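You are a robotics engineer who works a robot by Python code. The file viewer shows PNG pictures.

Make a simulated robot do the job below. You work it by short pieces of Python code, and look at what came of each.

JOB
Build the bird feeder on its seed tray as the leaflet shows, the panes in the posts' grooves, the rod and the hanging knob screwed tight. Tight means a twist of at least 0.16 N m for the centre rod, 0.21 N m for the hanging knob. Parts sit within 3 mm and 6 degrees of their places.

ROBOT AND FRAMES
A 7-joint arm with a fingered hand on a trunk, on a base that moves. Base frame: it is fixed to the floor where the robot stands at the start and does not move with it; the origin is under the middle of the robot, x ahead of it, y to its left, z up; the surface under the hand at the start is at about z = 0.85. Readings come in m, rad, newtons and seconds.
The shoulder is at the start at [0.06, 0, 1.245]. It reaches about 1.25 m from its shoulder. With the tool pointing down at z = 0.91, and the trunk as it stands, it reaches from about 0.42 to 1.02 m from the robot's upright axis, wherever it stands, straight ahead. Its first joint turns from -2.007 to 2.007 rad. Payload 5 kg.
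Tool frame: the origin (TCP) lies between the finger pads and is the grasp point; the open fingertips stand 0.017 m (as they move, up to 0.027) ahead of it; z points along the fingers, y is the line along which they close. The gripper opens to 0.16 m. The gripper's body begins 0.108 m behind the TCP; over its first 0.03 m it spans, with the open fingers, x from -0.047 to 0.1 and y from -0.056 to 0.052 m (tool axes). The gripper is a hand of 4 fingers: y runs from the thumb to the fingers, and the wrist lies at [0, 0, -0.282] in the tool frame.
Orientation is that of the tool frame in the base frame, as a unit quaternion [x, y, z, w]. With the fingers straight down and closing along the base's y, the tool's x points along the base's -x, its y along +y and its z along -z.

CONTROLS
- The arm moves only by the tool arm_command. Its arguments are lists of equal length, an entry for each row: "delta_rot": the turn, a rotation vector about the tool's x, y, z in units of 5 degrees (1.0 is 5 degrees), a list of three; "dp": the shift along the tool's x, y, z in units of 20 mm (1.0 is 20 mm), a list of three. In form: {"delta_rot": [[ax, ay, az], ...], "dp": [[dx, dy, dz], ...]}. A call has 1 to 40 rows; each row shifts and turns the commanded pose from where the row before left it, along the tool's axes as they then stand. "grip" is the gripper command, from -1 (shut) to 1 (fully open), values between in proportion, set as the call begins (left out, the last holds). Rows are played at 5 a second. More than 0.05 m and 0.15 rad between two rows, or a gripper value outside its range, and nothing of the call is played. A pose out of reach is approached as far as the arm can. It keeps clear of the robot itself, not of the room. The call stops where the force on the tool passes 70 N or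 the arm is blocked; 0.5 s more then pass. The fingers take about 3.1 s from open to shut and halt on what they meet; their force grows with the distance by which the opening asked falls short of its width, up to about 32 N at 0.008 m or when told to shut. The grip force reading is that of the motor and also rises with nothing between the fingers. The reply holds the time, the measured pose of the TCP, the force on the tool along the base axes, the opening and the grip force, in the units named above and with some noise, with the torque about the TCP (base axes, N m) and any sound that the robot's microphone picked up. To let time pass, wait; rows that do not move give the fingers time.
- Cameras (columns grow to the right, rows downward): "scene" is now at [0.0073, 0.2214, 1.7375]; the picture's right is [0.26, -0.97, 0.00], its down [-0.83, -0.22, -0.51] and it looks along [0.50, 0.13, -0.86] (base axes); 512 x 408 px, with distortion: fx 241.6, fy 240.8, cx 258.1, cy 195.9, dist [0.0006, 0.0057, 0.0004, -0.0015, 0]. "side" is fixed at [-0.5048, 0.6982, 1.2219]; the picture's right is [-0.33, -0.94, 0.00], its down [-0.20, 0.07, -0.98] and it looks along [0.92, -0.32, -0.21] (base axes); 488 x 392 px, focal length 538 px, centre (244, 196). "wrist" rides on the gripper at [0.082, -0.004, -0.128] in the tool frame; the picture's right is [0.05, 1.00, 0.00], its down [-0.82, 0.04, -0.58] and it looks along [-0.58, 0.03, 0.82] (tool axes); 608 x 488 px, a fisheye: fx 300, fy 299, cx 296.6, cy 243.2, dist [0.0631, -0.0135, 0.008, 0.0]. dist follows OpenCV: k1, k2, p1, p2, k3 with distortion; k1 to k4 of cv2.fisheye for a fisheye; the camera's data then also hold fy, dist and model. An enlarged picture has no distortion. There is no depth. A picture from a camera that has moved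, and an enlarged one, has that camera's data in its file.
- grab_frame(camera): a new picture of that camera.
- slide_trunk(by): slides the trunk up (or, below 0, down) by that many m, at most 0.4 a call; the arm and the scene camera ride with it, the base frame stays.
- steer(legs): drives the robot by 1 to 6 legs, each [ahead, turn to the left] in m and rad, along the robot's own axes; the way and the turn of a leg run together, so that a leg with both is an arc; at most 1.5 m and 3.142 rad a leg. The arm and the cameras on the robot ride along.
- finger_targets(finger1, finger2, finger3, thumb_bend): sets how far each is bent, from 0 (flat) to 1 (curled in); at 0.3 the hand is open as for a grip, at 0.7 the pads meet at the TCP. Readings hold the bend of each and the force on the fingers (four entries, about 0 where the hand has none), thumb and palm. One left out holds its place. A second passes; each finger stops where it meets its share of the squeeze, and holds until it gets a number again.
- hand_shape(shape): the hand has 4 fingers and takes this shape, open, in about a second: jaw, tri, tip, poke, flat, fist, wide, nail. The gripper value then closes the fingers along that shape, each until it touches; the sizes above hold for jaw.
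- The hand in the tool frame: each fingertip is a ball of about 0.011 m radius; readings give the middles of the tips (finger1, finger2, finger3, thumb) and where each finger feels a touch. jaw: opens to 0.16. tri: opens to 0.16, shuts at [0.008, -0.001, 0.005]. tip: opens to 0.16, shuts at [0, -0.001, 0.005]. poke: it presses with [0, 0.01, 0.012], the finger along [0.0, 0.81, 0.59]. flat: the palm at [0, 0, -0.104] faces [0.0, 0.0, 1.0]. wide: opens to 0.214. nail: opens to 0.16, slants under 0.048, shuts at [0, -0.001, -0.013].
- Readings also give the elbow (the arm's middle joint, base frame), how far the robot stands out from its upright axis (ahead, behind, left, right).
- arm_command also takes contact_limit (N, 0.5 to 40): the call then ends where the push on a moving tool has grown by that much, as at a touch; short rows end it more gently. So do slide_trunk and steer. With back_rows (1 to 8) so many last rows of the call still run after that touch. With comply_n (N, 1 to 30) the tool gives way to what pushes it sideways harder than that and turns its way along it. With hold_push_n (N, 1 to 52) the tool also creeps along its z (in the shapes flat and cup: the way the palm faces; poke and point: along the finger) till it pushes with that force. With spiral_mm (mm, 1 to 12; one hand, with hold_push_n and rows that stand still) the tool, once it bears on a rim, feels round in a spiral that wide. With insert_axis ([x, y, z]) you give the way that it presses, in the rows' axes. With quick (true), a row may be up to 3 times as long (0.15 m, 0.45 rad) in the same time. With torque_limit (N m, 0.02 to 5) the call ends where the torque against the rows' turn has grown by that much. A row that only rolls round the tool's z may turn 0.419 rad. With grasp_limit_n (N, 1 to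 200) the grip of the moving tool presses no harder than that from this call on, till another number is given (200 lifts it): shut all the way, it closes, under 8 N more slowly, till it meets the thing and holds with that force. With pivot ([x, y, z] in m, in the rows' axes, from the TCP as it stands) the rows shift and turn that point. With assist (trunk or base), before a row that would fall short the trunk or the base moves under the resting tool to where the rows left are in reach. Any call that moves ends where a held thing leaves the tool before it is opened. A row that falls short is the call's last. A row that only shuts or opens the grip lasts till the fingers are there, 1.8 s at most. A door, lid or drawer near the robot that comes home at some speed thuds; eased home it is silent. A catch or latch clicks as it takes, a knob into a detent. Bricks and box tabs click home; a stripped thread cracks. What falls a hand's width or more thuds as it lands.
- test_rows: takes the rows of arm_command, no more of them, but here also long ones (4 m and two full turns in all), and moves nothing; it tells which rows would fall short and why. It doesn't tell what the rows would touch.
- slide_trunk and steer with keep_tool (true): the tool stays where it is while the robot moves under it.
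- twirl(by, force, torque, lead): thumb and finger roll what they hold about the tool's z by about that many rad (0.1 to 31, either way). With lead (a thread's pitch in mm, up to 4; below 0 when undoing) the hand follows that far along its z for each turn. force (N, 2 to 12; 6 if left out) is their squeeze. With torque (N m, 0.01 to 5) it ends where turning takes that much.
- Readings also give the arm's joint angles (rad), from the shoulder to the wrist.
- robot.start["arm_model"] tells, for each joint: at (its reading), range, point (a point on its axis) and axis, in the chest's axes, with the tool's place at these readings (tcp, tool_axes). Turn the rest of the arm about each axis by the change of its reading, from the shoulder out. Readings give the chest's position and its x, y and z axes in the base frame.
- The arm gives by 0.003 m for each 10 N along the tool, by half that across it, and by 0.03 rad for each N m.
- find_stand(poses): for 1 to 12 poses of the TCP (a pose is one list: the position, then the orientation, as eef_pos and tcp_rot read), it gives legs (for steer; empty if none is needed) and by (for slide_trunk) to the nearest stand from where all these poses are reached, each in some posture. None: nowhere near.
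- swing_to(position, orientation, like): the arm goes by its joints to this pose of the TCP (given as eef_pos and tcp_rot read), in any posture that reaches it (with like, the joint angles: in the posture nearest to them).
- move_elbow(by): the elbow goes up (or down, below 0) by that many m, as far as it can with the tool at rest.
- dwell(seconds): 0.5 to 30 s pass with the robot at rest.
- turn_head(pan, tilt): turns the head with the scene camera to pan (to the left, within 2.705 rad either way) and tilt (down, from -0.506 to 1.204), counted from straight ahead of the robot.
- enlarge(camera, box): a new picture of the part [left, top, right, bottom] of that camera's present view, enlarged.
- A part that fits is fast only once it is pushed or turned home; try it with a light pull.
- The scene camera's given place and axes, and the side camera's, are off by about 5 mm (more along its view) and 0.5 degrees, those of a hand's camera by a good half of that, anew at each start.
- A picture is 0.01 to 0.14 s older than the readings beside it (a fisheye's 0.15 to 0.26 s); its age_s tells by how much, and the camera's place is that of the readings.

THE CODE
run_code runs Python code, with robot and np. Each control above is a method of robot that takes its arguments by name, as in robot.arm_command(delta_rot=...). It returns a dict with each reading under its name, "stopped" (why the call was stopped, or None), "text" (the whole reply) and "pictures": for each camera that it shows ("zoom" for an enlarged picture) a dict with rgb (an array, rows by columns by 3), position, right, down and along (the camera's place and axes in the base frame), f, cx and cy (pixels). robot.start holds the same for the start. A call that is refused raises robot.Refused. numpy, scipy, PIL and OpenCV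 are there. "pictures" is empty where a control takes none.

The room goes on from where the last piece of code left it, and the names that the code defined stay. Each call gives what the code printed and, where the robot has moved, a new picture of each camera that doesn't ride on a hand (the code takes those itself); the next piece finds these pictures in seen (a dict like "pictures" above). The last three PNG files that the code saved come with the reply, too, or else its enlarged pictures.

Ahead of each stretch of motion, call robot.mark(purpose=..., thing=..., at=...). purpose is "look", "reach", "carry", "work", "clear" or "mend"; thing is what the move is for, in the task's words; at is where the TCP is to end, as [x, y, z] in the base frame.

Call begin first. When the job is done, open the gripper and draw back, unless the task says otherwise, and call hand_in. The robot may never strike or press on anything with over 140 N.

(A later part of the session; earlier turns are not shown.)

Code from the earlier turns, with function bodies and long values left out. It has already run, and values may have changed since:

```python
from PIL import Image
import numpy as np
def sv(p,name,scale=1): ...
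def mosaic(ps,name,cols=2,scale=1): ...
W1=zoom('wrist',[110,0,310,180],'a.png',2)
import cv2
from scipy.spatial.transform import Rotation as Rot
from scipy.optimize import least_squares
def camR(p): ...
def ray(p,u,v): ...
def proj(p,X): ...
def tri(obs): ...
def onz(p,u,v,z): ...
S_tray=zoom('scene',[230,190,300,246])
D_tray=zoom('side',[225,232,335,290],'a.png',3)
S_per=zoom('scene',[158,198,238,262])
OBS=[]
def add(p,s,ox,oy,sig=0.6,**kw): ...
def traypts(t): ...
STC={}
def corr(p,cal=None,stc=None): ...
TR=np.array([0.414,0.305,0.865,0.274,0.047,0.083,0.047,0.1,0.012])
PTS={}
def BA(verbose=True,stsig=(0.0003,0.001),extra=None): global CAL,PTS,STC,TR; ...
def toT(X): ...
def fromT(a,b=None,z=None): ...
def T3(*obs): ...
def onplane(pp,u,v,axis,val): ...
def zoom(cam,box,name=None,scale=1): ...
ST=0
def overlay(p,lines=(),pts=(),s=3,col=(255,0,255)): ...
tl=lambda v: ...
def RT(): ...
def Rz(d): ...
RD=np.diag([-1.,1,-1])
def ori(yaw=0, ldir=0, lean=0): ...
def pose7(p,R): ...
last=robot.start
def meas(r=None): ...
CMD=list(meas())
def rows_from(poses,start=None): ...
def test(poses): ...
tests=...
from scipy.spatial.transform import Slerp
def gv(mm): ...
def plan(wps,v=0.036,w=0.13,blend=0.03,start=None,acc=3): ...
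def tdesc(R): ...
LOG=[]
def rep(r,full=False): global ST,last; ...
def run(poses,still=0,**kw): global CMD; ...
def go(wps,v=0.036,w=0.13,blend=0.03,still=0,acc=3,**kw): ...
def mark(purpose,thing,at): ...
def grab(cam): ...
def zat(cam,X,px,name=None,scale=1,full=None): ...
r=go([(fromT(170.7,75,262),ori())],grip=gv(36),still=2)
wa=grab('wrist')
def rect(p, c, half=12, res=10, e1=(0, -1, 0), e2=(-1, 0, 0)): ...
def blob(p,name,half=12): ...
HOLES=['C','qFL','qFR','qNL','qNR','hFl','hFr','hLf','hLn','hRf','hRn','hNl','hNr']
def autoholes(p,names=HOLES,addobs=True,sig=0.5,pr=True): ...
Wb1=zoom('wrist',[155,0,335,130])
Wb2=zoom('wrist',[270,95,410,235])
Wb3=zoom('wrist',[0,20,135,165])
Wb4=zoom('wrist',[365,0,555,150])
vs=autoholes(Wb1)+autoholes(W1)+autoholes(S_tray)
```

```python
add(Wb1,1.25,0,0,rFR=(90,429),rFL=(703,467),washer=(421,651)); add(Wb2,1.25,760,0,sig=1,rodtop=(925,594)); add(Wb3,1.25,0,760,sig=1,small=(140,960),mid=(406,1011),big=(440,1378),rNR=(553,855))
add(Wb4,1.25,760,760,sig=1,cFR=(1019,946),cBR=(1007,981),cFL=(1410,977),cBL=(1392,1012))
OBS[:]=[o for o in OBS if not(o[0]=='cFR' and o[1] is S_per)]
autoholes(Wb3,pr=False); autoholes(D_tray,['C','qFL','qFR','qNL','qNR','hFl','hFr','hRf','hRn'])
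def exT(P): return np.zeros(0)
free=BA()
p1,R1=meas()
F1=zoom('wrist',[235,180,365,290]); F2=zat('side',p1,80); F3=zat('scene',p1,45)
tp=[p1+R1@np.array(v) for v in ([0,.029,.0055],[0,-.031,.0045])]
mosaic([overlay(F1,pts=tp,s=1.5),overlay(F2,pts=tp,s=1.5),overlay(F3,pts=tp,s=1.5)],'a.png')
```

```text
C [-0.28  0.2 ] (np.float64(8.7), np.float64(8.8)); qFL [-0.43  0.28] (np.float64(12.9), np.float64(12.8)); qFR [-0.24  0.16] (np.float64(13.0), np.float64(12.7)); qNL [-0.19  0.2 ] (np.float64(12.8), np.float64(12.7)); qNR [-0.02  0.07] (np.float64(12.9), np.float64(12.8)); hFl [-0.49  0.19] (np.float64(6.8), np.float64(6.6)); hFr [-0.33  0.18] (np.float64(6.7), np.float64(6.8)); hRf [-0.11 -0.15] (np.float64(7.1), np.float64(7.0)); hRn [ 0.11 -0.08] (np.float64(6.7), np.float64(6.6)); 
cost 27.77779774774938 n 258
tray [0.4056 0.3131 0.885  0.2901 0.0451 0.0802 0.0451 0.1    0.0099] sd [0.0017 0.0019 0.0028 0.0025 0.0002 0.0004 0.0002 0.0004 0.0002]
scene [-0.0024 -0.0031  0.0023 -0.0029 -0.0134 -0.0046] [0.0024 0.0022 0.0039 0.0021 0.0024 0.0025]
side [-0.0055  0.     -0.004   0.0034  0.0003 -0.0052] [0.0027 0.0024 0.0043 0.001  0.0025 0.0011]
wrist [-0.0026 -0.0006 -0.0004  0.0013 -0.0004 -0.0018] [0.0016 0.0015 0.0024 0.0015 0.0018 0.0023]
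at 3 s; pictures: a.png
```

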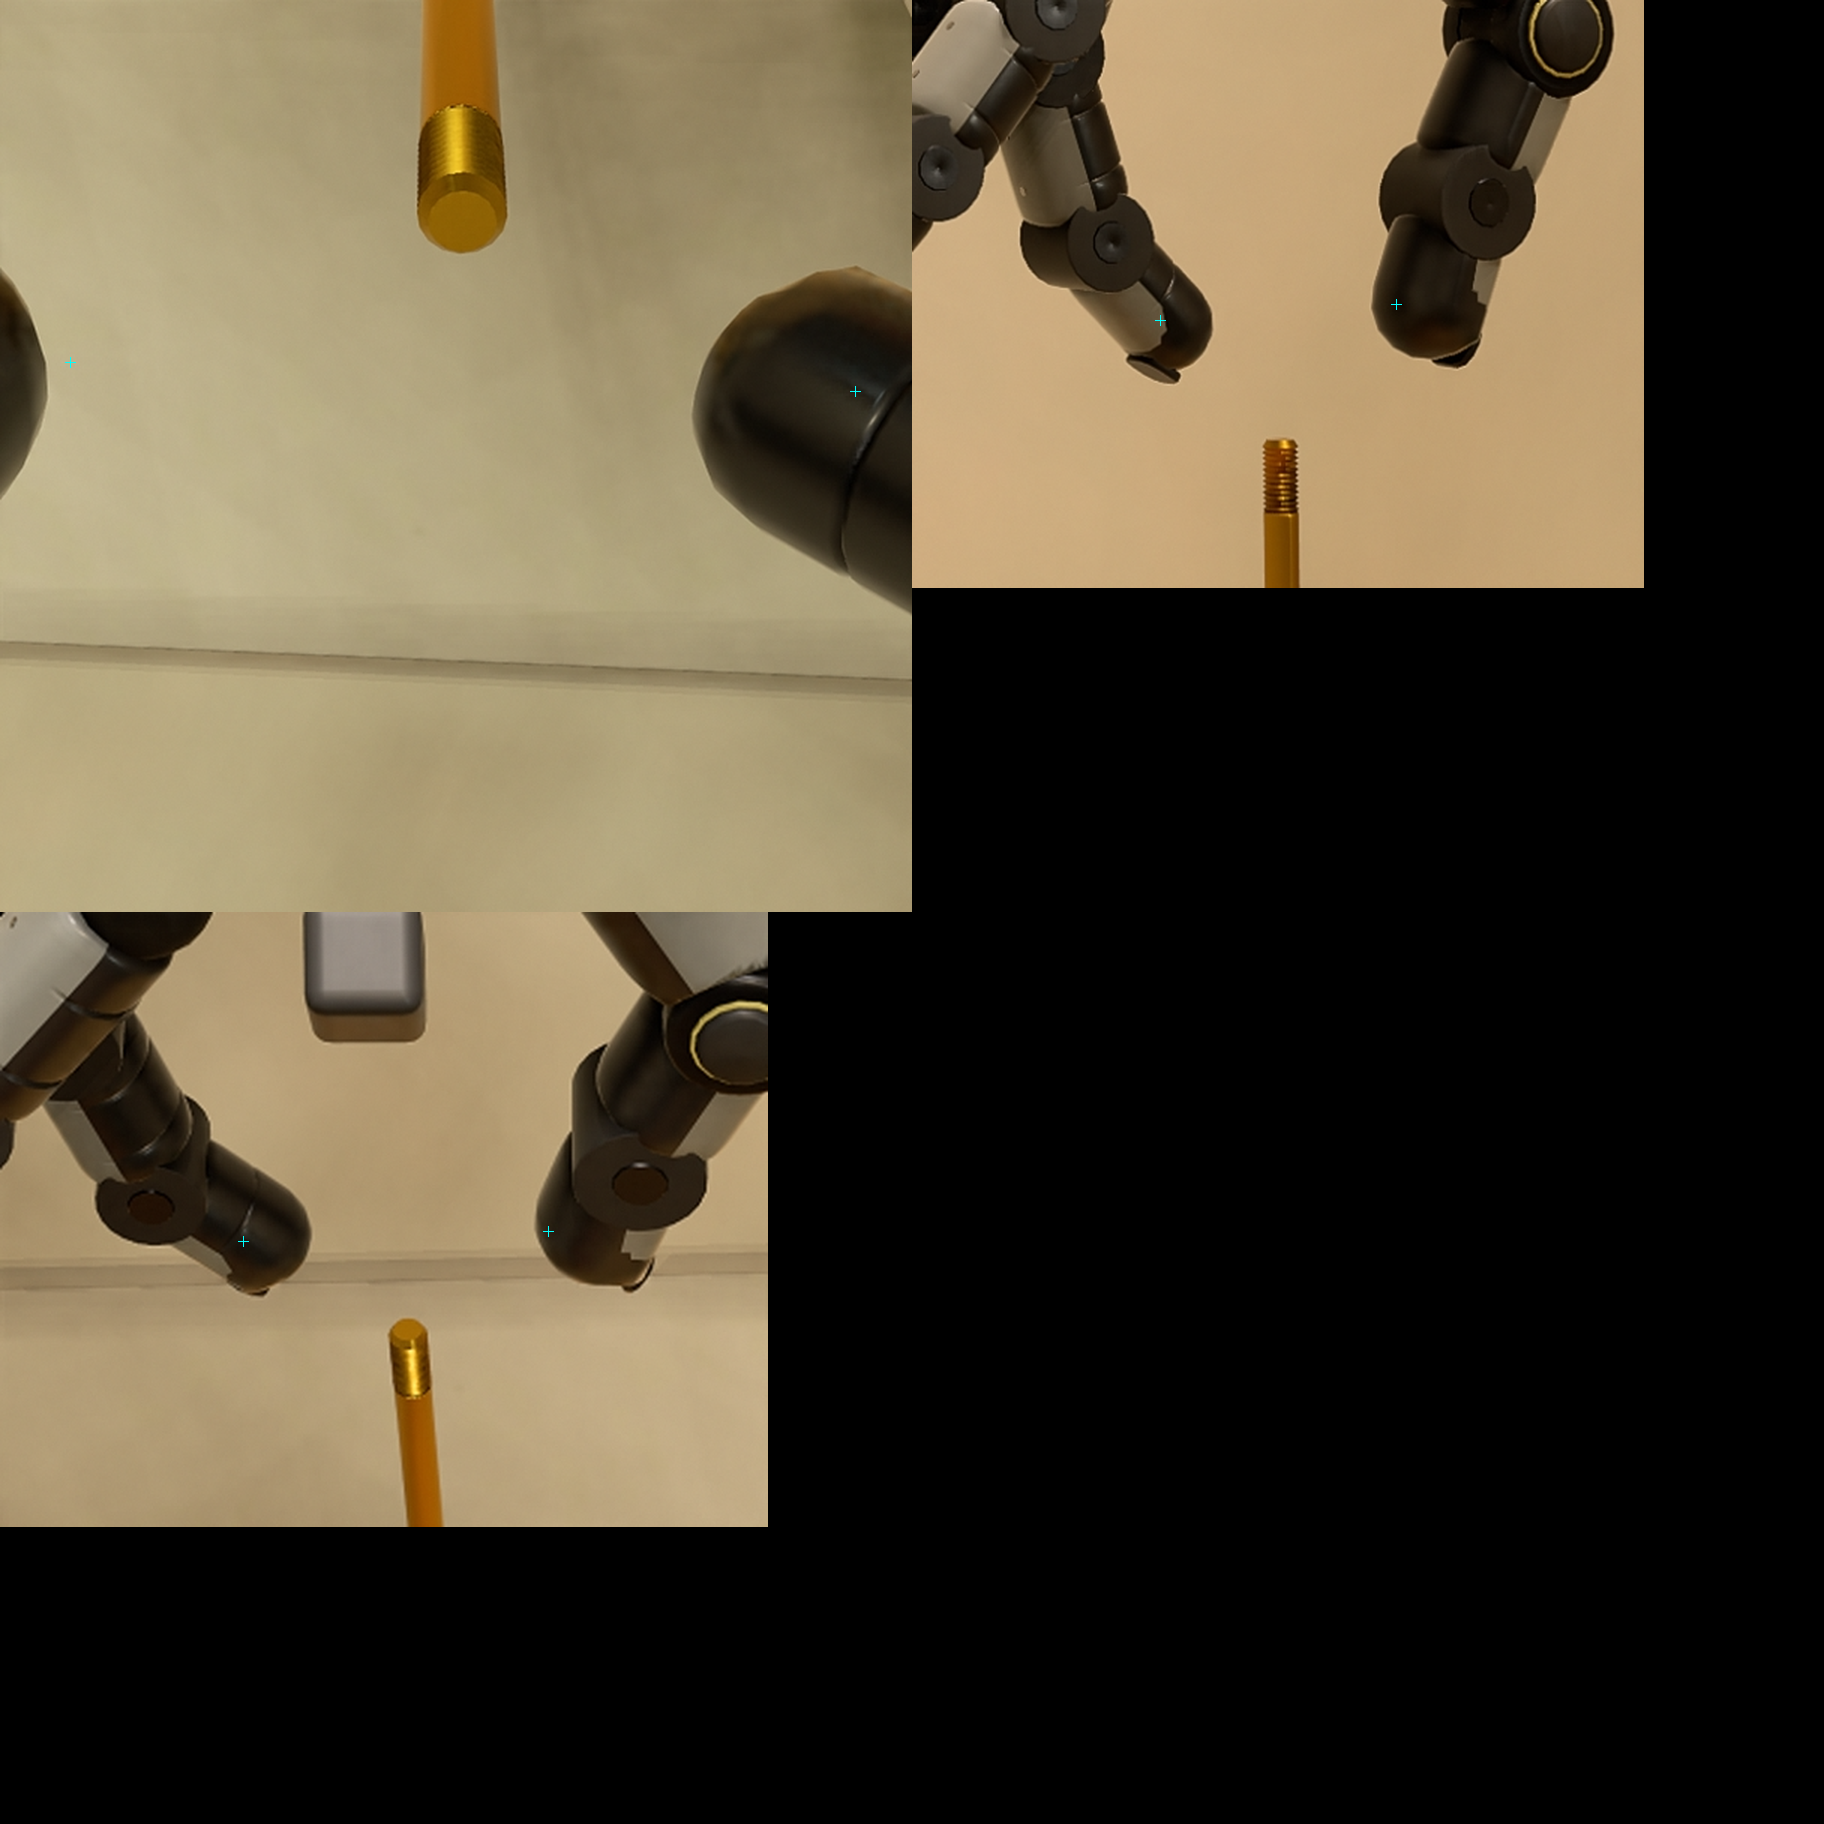

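```python
def ballfit(p,X,r,thr=None,arc=None):
    # fit a sphere outline (dark on light) near predicted centre X; returns pixel centre
    q=corr(p); g=cv2.GaussianBlur(p['rgb'].mean(2).astype('f'),(0,0),0.8); o=q['position']
    d=(X-o); D=np.linalg.norm(d); d/=D; e1=q['right']-d*(d@q['right']); e1/=np.linalg.norm(e1); e2=np.cross(d,e1)
    P=[]
    for a in np.radians(np.arange(arc[0],arc[1],3)):
        rs=np.linspace(r*0.5,r*1.5,200); uv=proj(q,X+rs[:,None]*(np.cos(a)*e1+np.sin(a)*e2))-0.5
        v=cv2.remap(g,uv[:,0].astype('f')[None],uv[:,1].astype('f')[None],cv2.INTER_LINEAR)[0]
        gr=np.gradient(cv2.GaussianBlur(v[None],(0,0),2)[0]); k=np.argmax(gr); P.append(rs[k]*np.array([np.cos(a),np.sin(a)]))
    P=np.array(P); s=least_squares(lambda c:(np.hypot(*(P-c[:2]).T)-c[2])*1e3,[0,0,r],loss='soft_l1',f_scale=0.2)
    s2=least_squares(lambda c:(np.hypot(*(P-c[:2]).T)-r)*1e3,[0,0],loss='soft_l1',f_scale=0.2)
    print('  free r %.2f'%(s.x[2]*1e3),(s.x[:2]*1e3).round(2),'fixed',(s2.x*1e3).round(2),'rms %.2f'%np.sqrt(np.mean(s.fun**2)))
    return proj(q,X+s.x[0]*e1+s.x[1]*e2)[0]
Xf=p1+R1@np.array([0,.0275,.0055])
u1=ballfit(F1,Xf,.011,arc=(115,280)); u2=ballfit(F2,Xf,.011,arc=(-40,75)); u3=ballfit(F3,Xf,.011,arc=(-60,70))
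X,e=tri([(corr(F1),*u1),(corr(F2),*u2),(corr(F3),*u3)]); print((X-p1)@R1*1000,e)
F4=zoom('wrist',[160,170,260,270]); Xt=p1+R1@np.array([0,-.038,.0045])
u1=ballfit(F4,Xt,.013,arc=(-85,50)); u2=ballfit(F2,Xt,.013,arc=(85,195)); u3=ballfit(F3,Xt,.013,arc=(90,205))
X,e=tri([(corr(F4),*u1),(corr(F2),*u2),(corr(F3),*u3)]); print((X-p1)@R1*1000,e)
print('rod top in tool',(PTS['rodtop']-p1)@R1*1000, toT(PTS['rodtop']))
```

```text
free r 10.67 [-0.09  1.72] fixed [0.29 1.85] rms 0.18
  free r 10.33 [-0.55  0.62] fixed [-1.3   0.43] rms 0.06
  free r 10.19 [ 1.48 -1.63] fixed [ 0.53 -1.81] rms 0.08
[-2.401  26.9408  6.0196] [np.float64(0.9), np.float64(0.3), np.float64(0.8)]
  free r 7.56 [ 4.38 -0.05] fixed [-0.41  4.93] rms 2.87
  free r 12.36 [ 1.03 -0.07] fixed [ 1.59 -0.52] rms 0.07
  free r 12.31 [ 2.81 -1.97] fixed [ 3.43 -2.39] rms 0.05
[ -0.5706 -37.8907   4.4471] [np.float64(4.3), np.float64(1.4), np.float64(3.3)]
rod top in tool [-1.2478 -0.9157 33.0959] [170.6485  75.2233 228.0035]
at 3 s; pictures: 087_zoom.png
```

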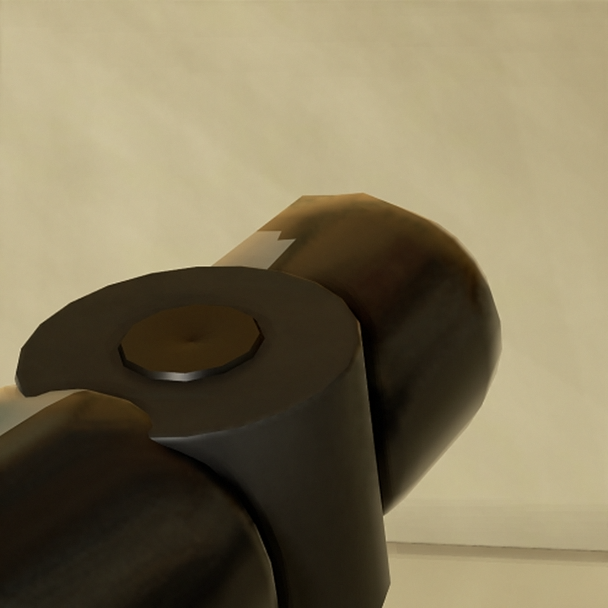

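```python
def ballfit(p,X,r,arc,span=0.25,fix=True):
    q=corr(p); g=cv2.GaussianBlur(p['rgb'].mean(2).astype('f'),(0,0),0.8); o=q['position']
    d=(X-o); D=np.linalg.norm(d); d/=D; e1=q['right']-d*(d@q['right']); e1/=np.linalg.norm(e1); e2=np.cross(d,e1)
    P=[]
    for a in np.radians(np.arange(arc[0],arc[1],3)):
        rs=np.linspace(r*(1-span),r*(1+span),200); uv=proj(q,X+rs[:,None]*(np.cos(a)*e1+np.sin(a)*e2))-0.5
        v=cv2.remap(g,uv[:,0].astype('f')[None],uv[:,1].astype('f')[None],cv2.INTER_LINEAR)[0]
        gr=np.gradient(cv2.GaussianBlur(v[None],(0,0),2)[0]); k=np.argmax(gr); P.append(rs[k]*np.array([np.cos(a),np.sin(a)]))
    P=np.array(P); s=least_squares(lambda c:(np.hypot(*(P-c[:2]).T)-c[2])*1e3,[0,0,r],loss='soft_l1',f_scale=0.2)
    s2=least_squares(lambda c:(np.hypot(*(P-c[:2]).T)-r)*1e3,[0,0],loss='soft_l1',f_scale=0.2)
    print('  free r %.2f'%(s.x[2]*1e3),(s.x[:2]*1e3).round(2),'fixed',(s2.x*1e3).round(2),'rms %.2f'%np.sqrt(np.mean(s.fun**2)))
    c=s2.x if fix else s.x
    return proj(q,X+c[0]*e1+c[1]*e2)[0]
Xf=p1+R1@np.array([-.002,.027,.006]); Xt=p1+R1@np.array([-.002,-.040,.0045])
uf=[ballfit(F1,Xf,.0104,(115,275)),ballfit(F2,Xf,.0104,(-40,75)),ballfit(F3,Xf,.0104,(-50,70))]
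X,e=tri([(corr(p),*u) for p,u in zip((F1,F2,F3),uf)]); print((X-p1)@R1*1000,e)
ut=[ballfit(F4,Xt,.0123,(-100,30)),ballfit(F2,Xt,.0123,(85,195)),ballfit(F3,Xt,.0123,(90,205))]
X,e=tri([(corr(p),*u) for p,u in zip((F4,F2,F3),ut)]); print((X-p1)@R1*1000,e)
```

```text
free r 10.61 [0.59 0.33] fixed [0.34 0.3 ] rms 0.14
  free r 10.26 [0.09 0.29] fixed [-0.07  0.25] rms 0.07
  free r 10.03 [ 1.04 -0.49] fixed [ 0.62 -0.57] rms 0.08
[-2.5239 26.8797  6.1009] [np.float64(0.6), np.float64(0.2), np.float64(0.5)]
  free r 11.80 [2.   1.24] fixed [1.58 1.69] rms 1.47
  free r 12.41 [0.41 0.12] fixed [0.32 0.19] rms 0.07
  free r 12.52 [ 0.97 -0.62] fixed [ 0.76 -0.48] rms 0.07
[ -3.3671 -40.0802   4.8584] [np.float64(1.7), np.float64(1.0), np.float64(0.7)]
at 3 s; pictures: none, as the robot has not moved
```

```python
for p,u in zip((F1,F2,F3),uf): OBS.append(('tipf1',p,u[0],u[1],2.5 if p is F1 else 1.2))
for p,u in zip((F2,F3),ut[1:]): OBS.append(('tipt1',p,u[0],u[1],1.2))
HANDP={'tipf1':(p1,R1,np.array([0,.027,.0058]),np.array([.0003,.01,.0006])),'tipt1':(p1,R1,np.array([0,-.04,.0045]),np.array([.0003,.01,.0006]))}
def exT(P):
    r=[((P[k]-p)@R-v)/s for k,(p,R,v,s) in HANDP.items()]
    return np.concatenate(r)
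free=BA(extra=exT)
for k in ('rodtop','P1','P4','washer'): print(k,PTS[k],toT(PTS[k]).round(1))
for k in HANDP: print(k,(PTS[k]-p1)@R1*1000)
print('rod top in tool',(PTS['rodtop']-p1)@R1*1000); print(STC)
```

```text
cost 29.655803918371827 n 280
tray [0.4036 0.3129 0.8855 0.289  0.045  0.0801 0.045  0.0999 0.0098] sd [0.0008 0.0019 0.0012 0.0023 0.0002 0.0003 0.0002 0.0004 0.0002]
scene [-0.0031 -0.0016  0.0018 -0.0033 -0.0132 -0.0038] [0.0023 0.0018 0.0035 0.002  0.0023 0.0023]
side [-0.0055 -0.0001 -0.0048  0.0034  0.0012 -0.005 ] [0.0026 0.0013 0.0043 0.001  0.0023 0.001 ]
wrist [-0.0026 -0.0021 -0.0015  0.0016 -0.0008 -0.0007] [0.0016 0.0005 0.001  0.0015 0.0017 0.0021]
rodtop [0.5457 0.4335 1.1132] [170.6  75.1 227.7]
P1 [0.4922 0.6991 1.0084] [195.  344.9 122.9]
P4 [0.5442 0.521  1.0086] [194.1 159.3 123.1]
washer [0.5616 0.3601 0.8767] [165.    0.1  -8.9]
tipf1 [-0.1024 27.1913  5.8035]
tipt1 [  0.0215 -40.1205   4.4391]
rod top in tool [ 0.8111 -0.8664 32.884 ]
{('scene', 0): array([ 0.    , -0.    ,  0.    , -0.    , -0.0002, -0.    ]), ('scene', 2): array([-0.    ,  0.    , -0.    ,  0.0001,  0.0003,  0.0002]), ('wrist', 0): array([-0.    , -0.0002, -0.0001, -0.0002, -0.0002, -0.0002]), ('wrist', 2): array([-0.0001,  0.0001,  0.    ,  0.0001,  0.0003,  0.0002])}
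at 3 s; pictures: none, as the robot has not moved
```

```python
def fix(p,R):
    # command that makes up for the standing error between command and reading
    pm,Rm=meas(); return p+(CMD[0]-pm), CMD[1]@Rm.T@R
r=go([fix(fromT(170.5,75.1,200),ori())],v=0.025)
print(r['fingertips'])
A1=zat('wrist',meas()[0],130); A2=zat('side',meas()[0],80); A3=zat('scene',meas()[0],45)
mosaic([A1,A2,A3],'a.png',cols=3)
```

```text
t 4.9 T [171.4  74.5 200.5] yaw 0.12 ldir -135 lean 0.57 | err mm [-0.4  0.5 -0.5] F [-0.4  0.5  0.1] M [ 0.01 -0.01  0.  ] gap 37.1 gf 0.1 
   > joints allow a turn about the tool's z of: [5.061, -2.793]
[[0.0305, 0.1254, -0.015], [0.0002, 0.0283, 0.0064], [-0.0303, 0.1245, -0.0153], [0.0006, -0.0308, 0.0041]]
at 5 s; pictures: scene, side, a.png
```

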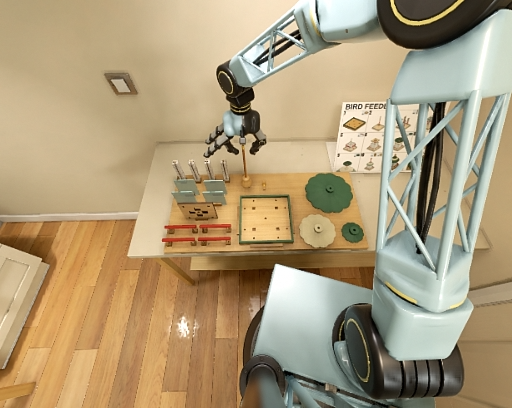

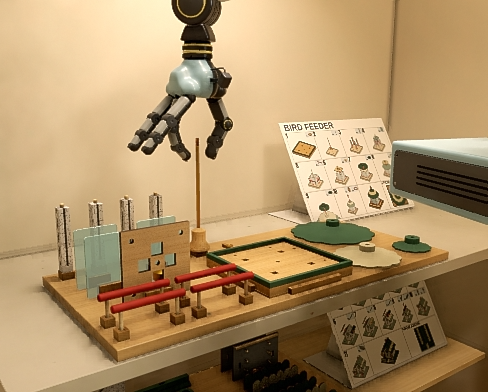

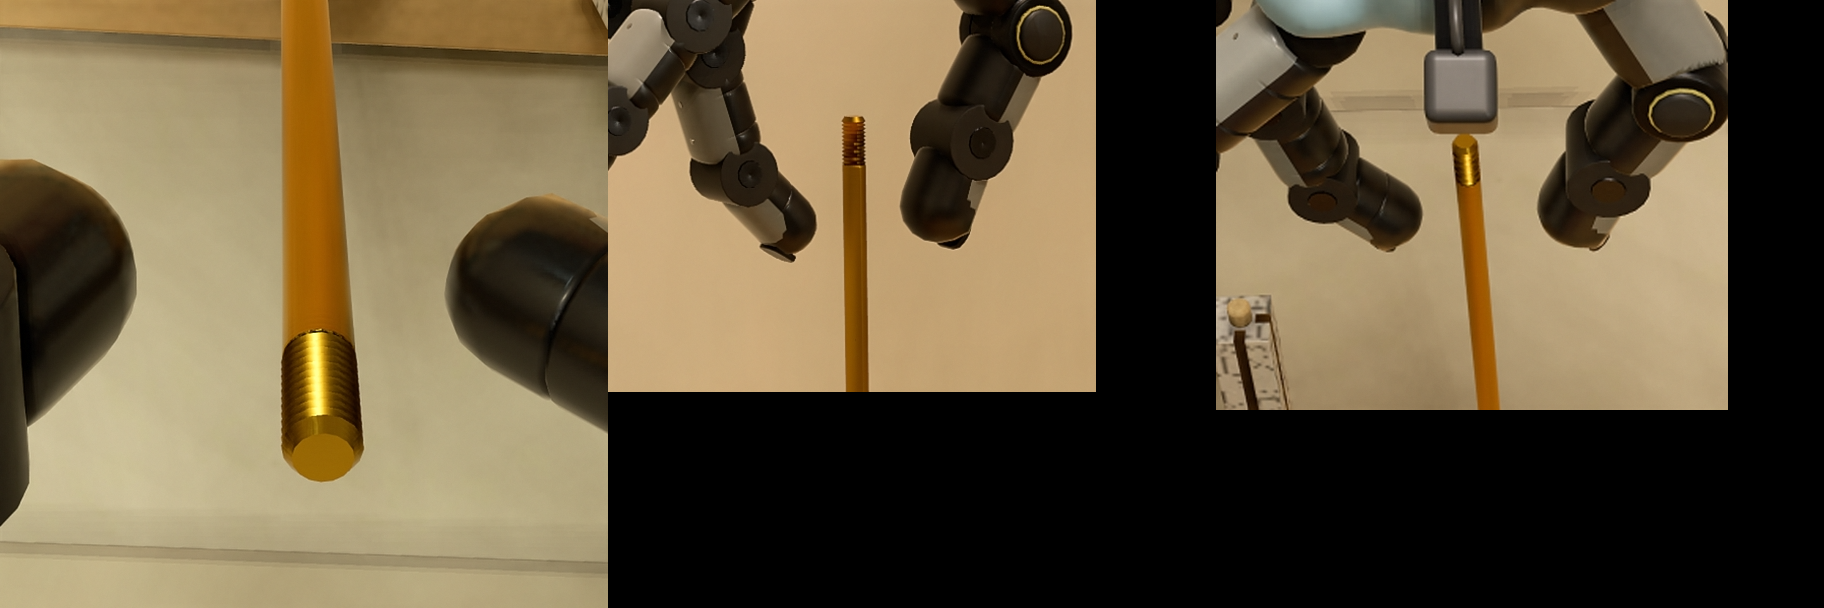

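```python
p2,R2=meas()
A4=zoom('wrist',[200,170,370,300])
Xf=p2+R2@np.array([0,.027,.006]); Xt=p2+R2@np.array([0,-.033,.0043])
uf=[ballfit(A4,Xf,.0104,(115,275)),ballfit(A2,Xf,.0104,(-40,75)),ballfit(A3,Xf,.0104,(-50,70))]
X,e=tri([(corr(p),*u) for p,u in zip((A4,A2,A3),uf)]); print((X-p2)@R2*1000,e)
ut=[ballfit(A4,Xt,.0123,(-90,40)),ballfit(A2,Xt,.0123,(85,195)),ballfit(A3,Xt,.0123,(90,205))]
X,e=tri([(corr(p),*u) for p,u in zip((A4,A2,A3),ut)]); print((X-p2)@R2*1000,e)
for p,u in zip((A4,A2,A3),uf): OBS.append(('tipf2',p,u[0],u[1],2 if p is A4 else 1))
for p,u in zip((A4,A2,A3),ut): OBS.append(('tipt2',p,u[0],u[1],2 if p is A4 else 1))
add(A1,1,0,0,sig=1.5,rodtop=(324,457))
HANDP['tipf2']=(p2,R2,np.array([0,.0283,.0061]),np.array([.0003,.0005,.0005])); HANDP['tipt2']=(p2,R2,np.array([0,-.0308,.0042]),np.array([.0003,.0005,.0005]))
free=BA(extra=exT)
for k in ('tipf2','tipt2'): print(k,(PTS[k]-p2)@R2*1000)
print('rod top in tool',(PTS['rodtop']-p2)@R2*1000,toT(PTS['rodtop']),toT(p2)); print(STC)
```

```text
free r 10.65 [0.59 0.48] fixed [0.29 0.44] rms 0.12
  free r 10.52 [0.13 0.16] fixed [0.27 0.2 ] rms 0.33
  free r 10.05 [ 1.09 -0.38] fixed [ 0.68 -0.44] rms 0.07
[-0.407  26.7391  6.0317] [np.float64(0.6), np.float64(0.3), np.float64(0.4)]
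  free r 13.14 [0.61 0.64] fixed [1.52 0.31] rms 0.16
  free r 13.04 [ 0.22 -0.46] fixed [-0.45  0.04] rms 0.27
  free r 12.50 [-0.18 -0.39] fixed [-0.37 -0.26] rms 0.10
[ -0.2374 -32.211    4.3235] [np.float64(0.7), np.float64(0.3), np.float64(0.4)]
cost 32.62657950877985 n 312
tray [0.4035 0.3146 0.8861 0.2907 0.0449 0.0799 0.0449 0.0997 0.0098] sd [0.0006 0.0007 0.0009 0.0022 0.0002 0.0003 0.0002 0.0003 0.0002]
scene [-0.0038 -0.0019  0.0035 -0.0034 -0.0144 -0.0052] [0.002  0.0018 0.0028 0.002  0.0022 0.0022]
side [-0.0052 -0.0003 -0.0034  0.0032 -0.0005 -0.0052] [0.0024 0.0011 0.0036 0.0009 0.0021 0.001 ]
wrist [-0.0015 -0.0023 -0.0014  0.0016  0.0002 -0.0018] [0.0005 0.0004 0.0009 0.0014 0.0016 0.002 ]
tipf2 [-0.0879 28.1286  6.0684]
tipt2 [  0.0579 -30.7181   4.2175]
rod top in tool [  0.7713   2.4326 -27.3787] [170.1749  74.8579 227.2786] [171.1415  72.6187 199.8896]
{('scene', 0): array([ 0.    , -0.    ,  0.    , -0.    , -0.0003, -0.0001]), ('scene', 2): array([-0.    ,  0.    , -0.    ,  0.0001,  0.0002,  0.0002]), ('scene', 3): array([-0.    ,  0.    , -0.    ,  0.    ,  0.0002,  0.0001]), ('wrist', 0): array([-0.0001, -0.0001, -0.0001, -0.0001, -0.0001,  0.0001]), ('wrist', 2): array([-0.0001,  0.0005,  0.0001,  0.0004,  0.0002,  0.0003]), ('wrist', 3): array([ 0.0001, -0.0004, -0.    , -0.0004, -0.    , -0.0003])}
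at 5 s; pictures: 096_zoom.png
```

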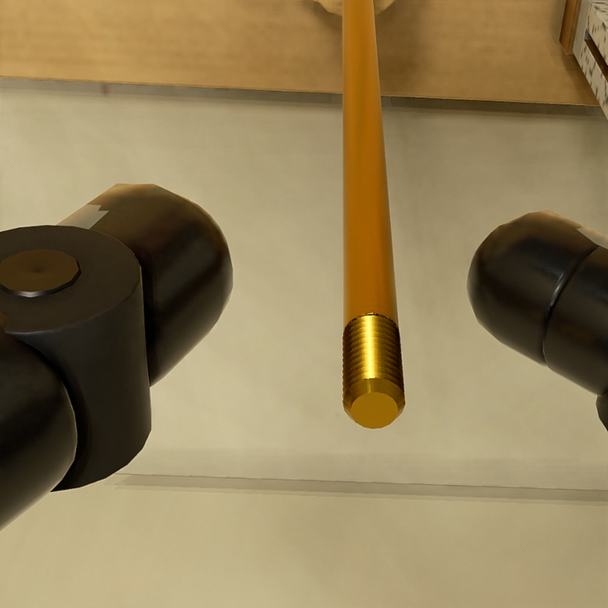

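```python
def nudge(d,R=None): return (CMD[0]+np.array(d)/1000@RT().T, CMD[1] if R is None else R)
r=run([nudge([-0.9,2.4,0])],still=5,grip=-1,grasp_limit_n=20)
print(r['text'])
A1=zat('wrist',meas()[0],150); A2=zat('side',meas()[0],80); A3=zat('side',fromT(171,75,10),80)
mosaic([A1,A2,A3],'a.png',cols=3)
```

```text
t 6.5 T [168.9  74.6 201. ] yaw 0.02 ldir -135 lean 0.57 | err mm [-1.7  0.2  0.6] F [0.7 0.7 0.6] M [-0.04 -0.01  0.  ] gap 6.9 gf 2.7 
   > mean force: [0.05, 0.17, 0.16]
   > touch: [-, [0.0017, 0.0025, 0.006], -, [0.0017, -0.0034, 0.0034]]
   > joints allow a turn about the tool's z of: [5.061, -2.793]
t: 6.5
eef_pos: [0.5439, 0.4345, 1.0871]
tcp_rot: [-0.145, 0.989, 0.004, 0.003]
force: [0.5, 0.9, 0.6]
mean force: [0.05, 0.17, 0.16]
moment: [-0.04, -0.02, 0.0]
finger_gap: 0.0069
gripper_force: 2.7
shape: tip
bend: [0.01, 0.69, 0.01, 0.68]
finger forces: [0.0, 0.8, 0.0, 0.1, 0.8, 0.0]
fingertips: [[0.0305, 0.1254, -0.015], [0.0001, 0.0122, 0.0057], [-0.0303, 0.1245, -0.0153], [-0.0002, -0.0159, 0.0045]]
touch: [-, [0.0017, 0.0025, 0.006], -, [0.0017, -0.0034, 0.0034]]
joint angles: [-0.321, 0.583, 0.541, 1.812, -0.384, 0.845, -0.815]
elbow: [0.3428, 0.1201, 1.6417]
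joints allow a turn about the tool's z of: [5.061, -2.793]
trunk travel left (down, up): [-0.6, 0.39]
robot x, y, heading: [0.0017, -0.0008, -0.001]
stands out: [0.608, 0.31, 0.581, 0.35]
chest position: [0.0009, 0.0009, 1.2446]
chest axes: [[1.0, 0.0, -0.0001], [0.0, 1.0, -0.0002], [0.0001, 0.0002, 1.0]]
head pan, tilt: [0.26, 1.031]
at 6 s; pictures: scene, side, a.png
```

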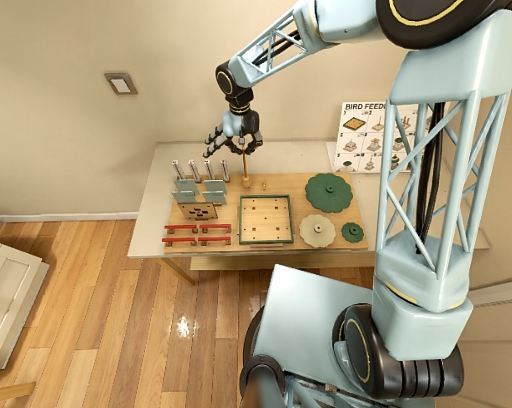

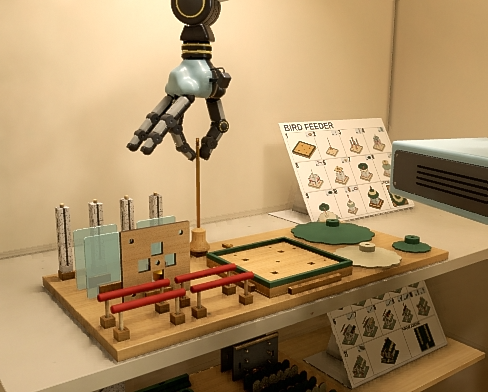

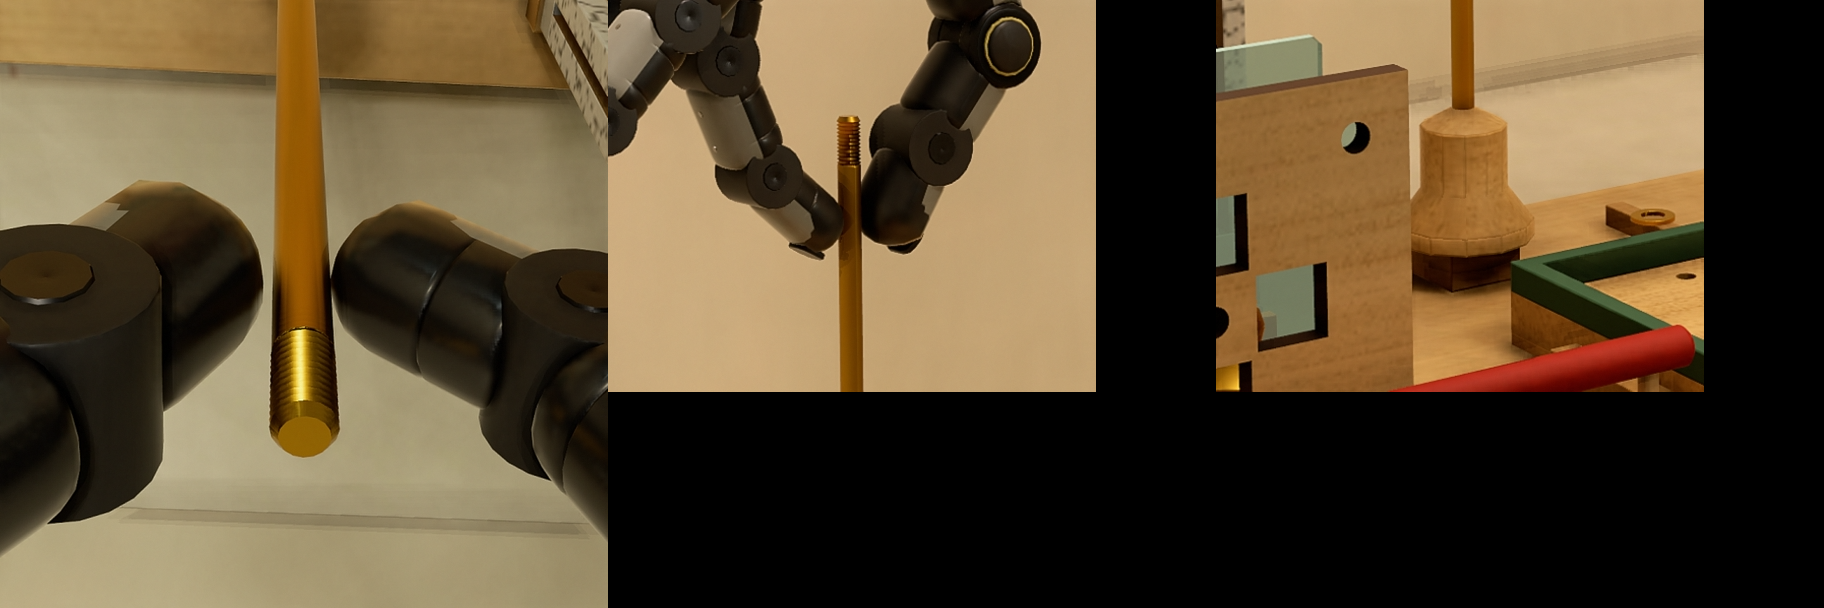

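```python
p3,R3=meas()
def intool(p,u,v,axis,val,pose=None):
    pp,RR=pose or meas(); o,d=ray(corr(p,stc={}),u,v); o=(o-pp)@RR*1000; d=d@RR
    return o+d*(val-o[axis])/d[axis]
X,e=tri([(corr(A1),305,436),(corr(A2),848-608,117)]); print((X-p3)@R3*1000,toT(X),e)
print(intool(A1,305,436,2,-27))
B1=zat('wrist',meas()[0],150); B2=zat('side',meas()[0],80); B3=zat('scene',meas()[0],45)
Xf=p3+R3@np.array([0,.013,.006]); Xt=p3+R3@np.array([0,-.016,.0043])
mosaic([overlay(p,pts=[Xf,Xt,PTS['rodtop']],s=1.5) for p in (B1,B2,B3)],'a.png')
```

```text
[ -0.3861   0.4156 -26.2321] [169.1273  74.8689 227.226 ] [np.float64(0.2), np.float64(0.2)]
[  0.4585   0.1885 -27.    ]
at 6 s; pictures: a.png
```

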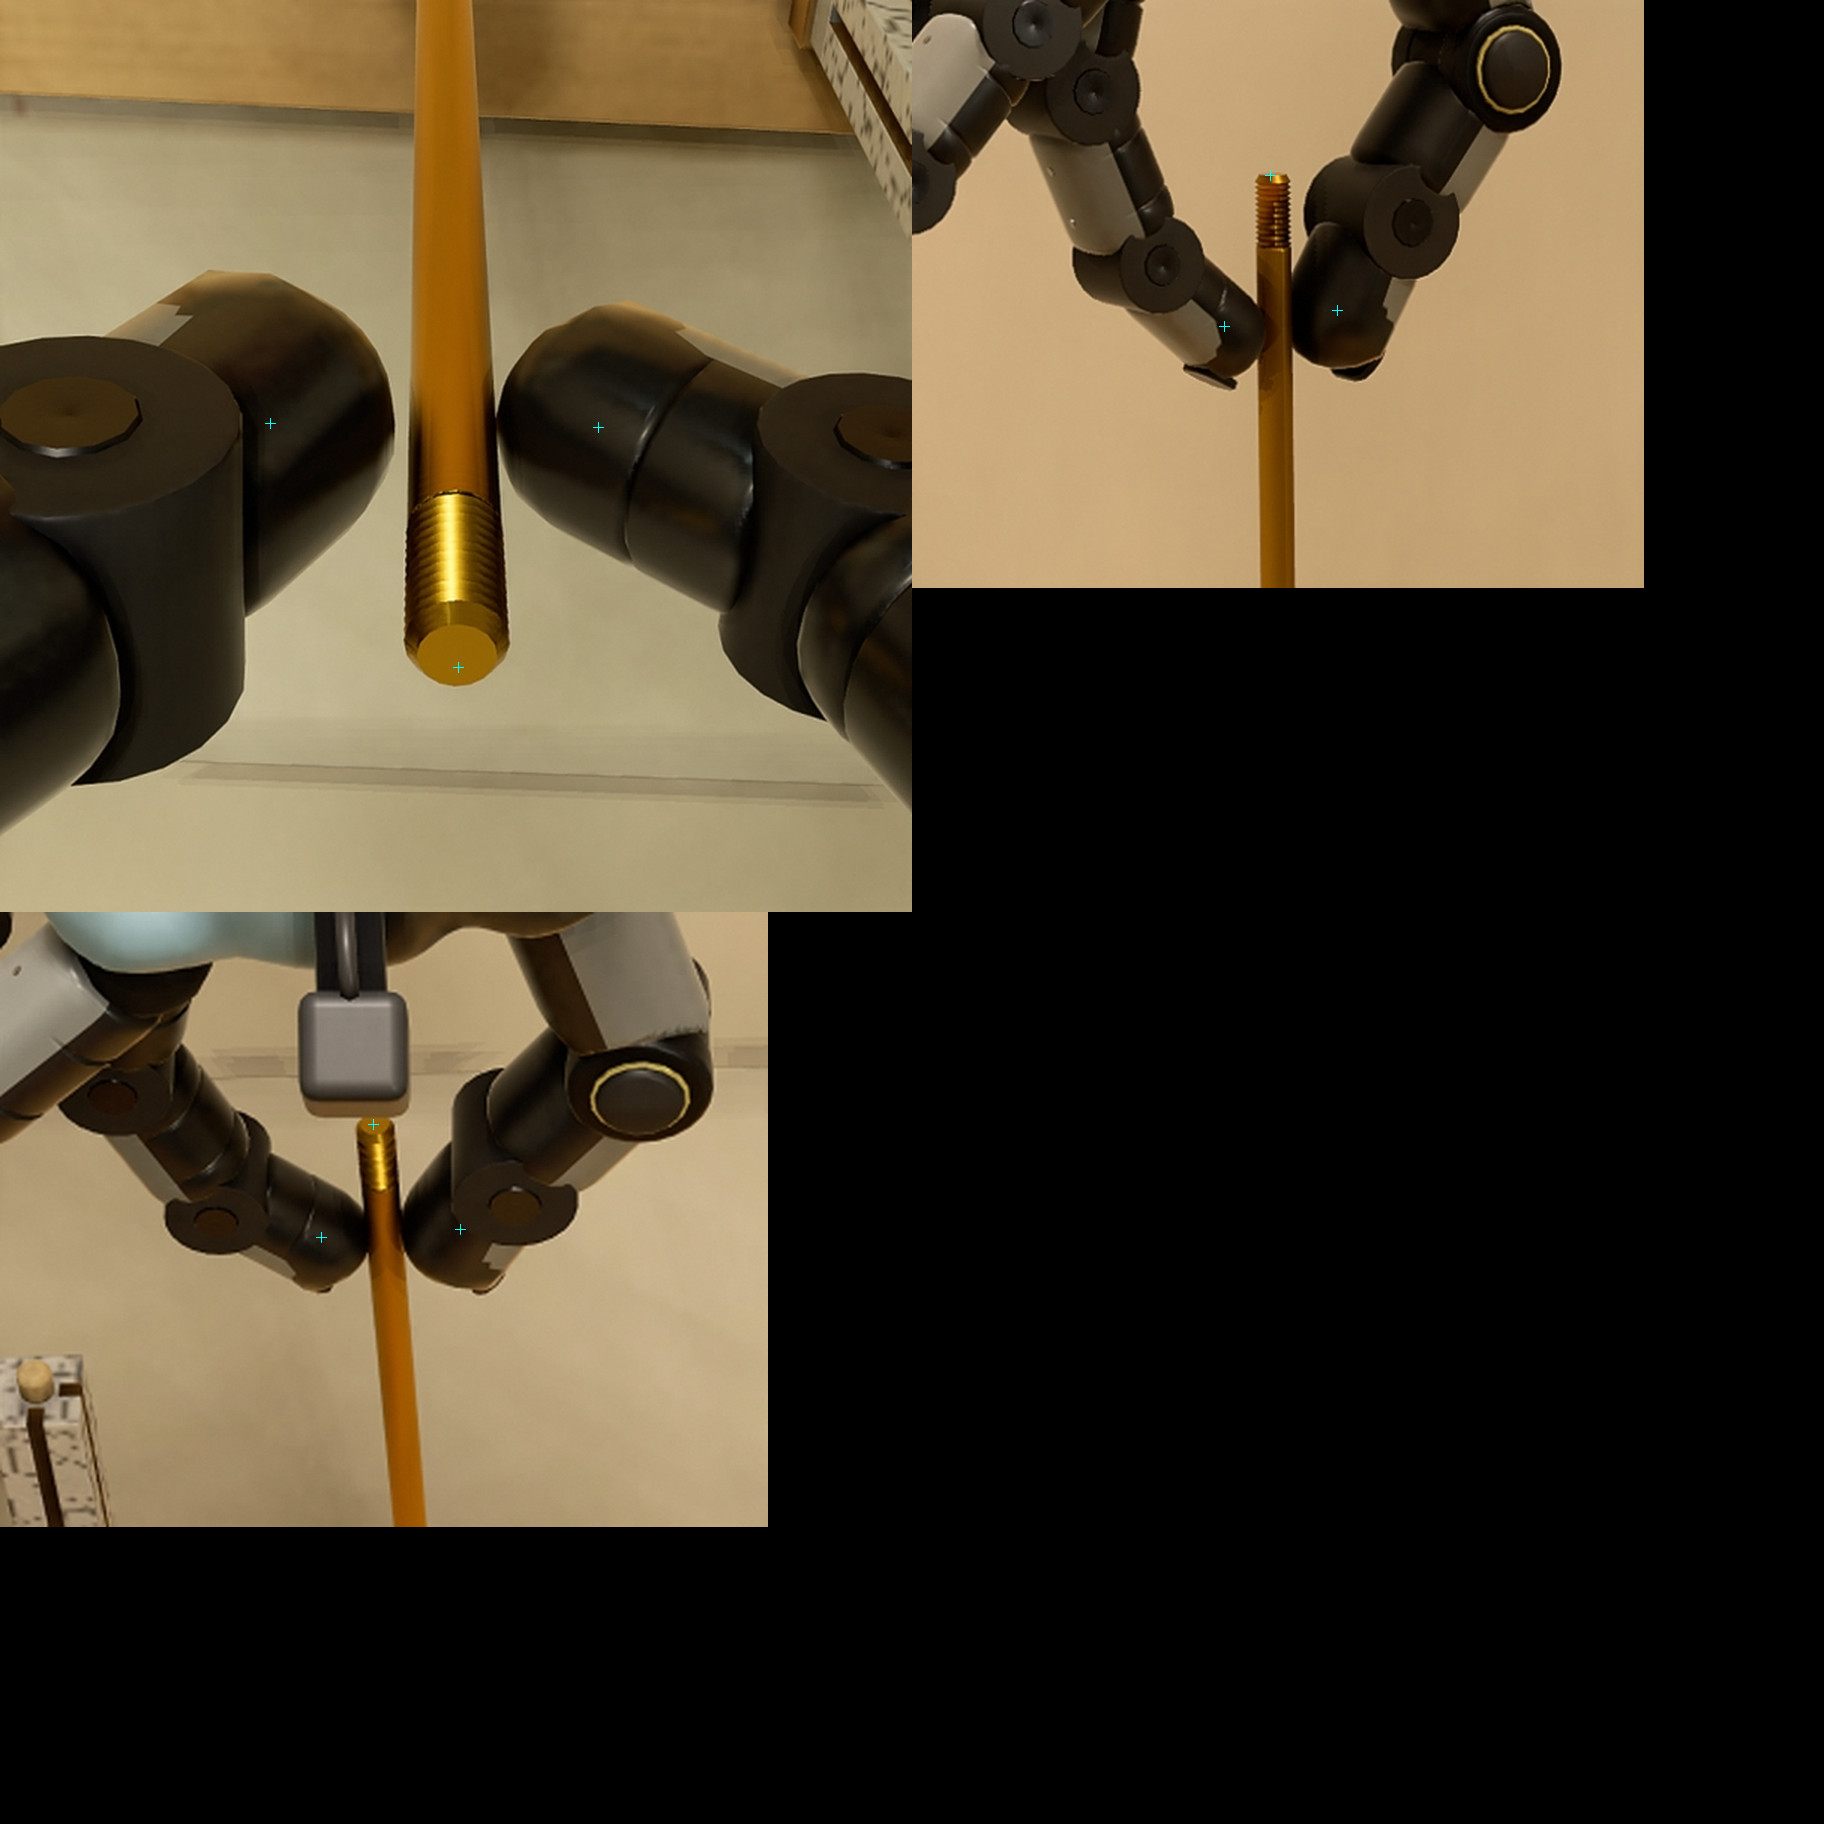

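```python
BIAS=np.array([-0.85,0.45,-0.2])   # true minus commanded (tray axes, mm)
CMD[0]=CMD[0]+BIAS/1000@RT().T
print('cmd now',toT(CMD[0]))
mark('carry','centre rod',fromT(0,0,217))
c=toT(CMD[0]); Rr=CMD[1].copy()
ps=[tuple(CMD)]*2+plan([(fromT(c[0],c[1],244),Rr),(fromT(20,9,244),Rr),(fromT(0,0,228),Rr)],v=0.022,blend=0.02,acc=4)
r=run(ps,still=2)
print(r['text'])
A1=zat('wrist',fromT(0,0,30),130); A2=zat('side',fromT(0,0,30),80); A3=zat('scene',fromT(0,0,30),45); A4=zat('side',meas()[0],80)
mosaic([overlay(p,pts=[PTS['C']],s=1.3) for p in (A1,A2,A3,A4)],'a.png')
```

```text
cmd now [169.8189  74.9298 200.1588]
t 10.2 T [  0.5   0.7 226.6] yaw 0.02 ldir -135 lean 0.57 | err mm [ 0.5  0.7 -1.4] F [ 0.1  1.2 -1.4] M [ 0.04 -0.   -0.03] gap 6.6 gf 20.4 
   > mean force: [-0.1, -0.28, -1.72]
   > touch: [-, [0.0016, 0.0035, 0.0057], -, [0.0016, -0.0041, 0.0029]]
   > joints allow a turn about the tool's z of: [4.189, -2.967]
t: 10.2
eef_pos: [0.4037, 0.3154, 1.1127]
tcp_rot: [-0.145, 0.989, 0.004, 0.003]
force: [-0.3, 1.2, -1.4]
mean force: [-0.1, -0.28, -1.72]
moment: [0.04, 0.01, -0.03]
finger_gap: 0.0066
gripper_force: 20.4
shape: tip
bend: [0.28, 0.7, 0.28, 0.68]
finger forces: [0.0, 16.5, 0.0, 0.1, 16.5, 0.0]
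fingertips: [[0.0305, 0.0949, 0.0043], [0.0001, 0.0117, 0.0052], [-0.0305, 0.0936, 0.0044], [0.0001, -0.0134, 0.0036]]
touch: [-, [0.0016, 0.0035, 0.0057], -, [0.0016, -0.0041, 0.0029]]
joint angles: [-0.159, 0.239, 0.639, 2.264, -0.218, 0.688, -0.908]
elbow: [0.205, 0.0477, 1.7196]
joints allow a turn about the tool's z of: [4.189, -2.967]
trunk travel left (down, up): [-0.6, 0.39]
robot x, y, heading: [0.0017, -0.0008, -0.001]
stands out: [0.47, 0.31, 0.428, 0.35]
chest position: [0.0009, 0.0009, 1.2446]
chest axes: [[1.0, 0.0, -0.0001], [0.0, 1.0, -0.0002], [0.0001, 0.0002, 1.0]]
head pan, tilt: [0.26, 1.031]
at 10 s; pictures: scene, side, a.png
```

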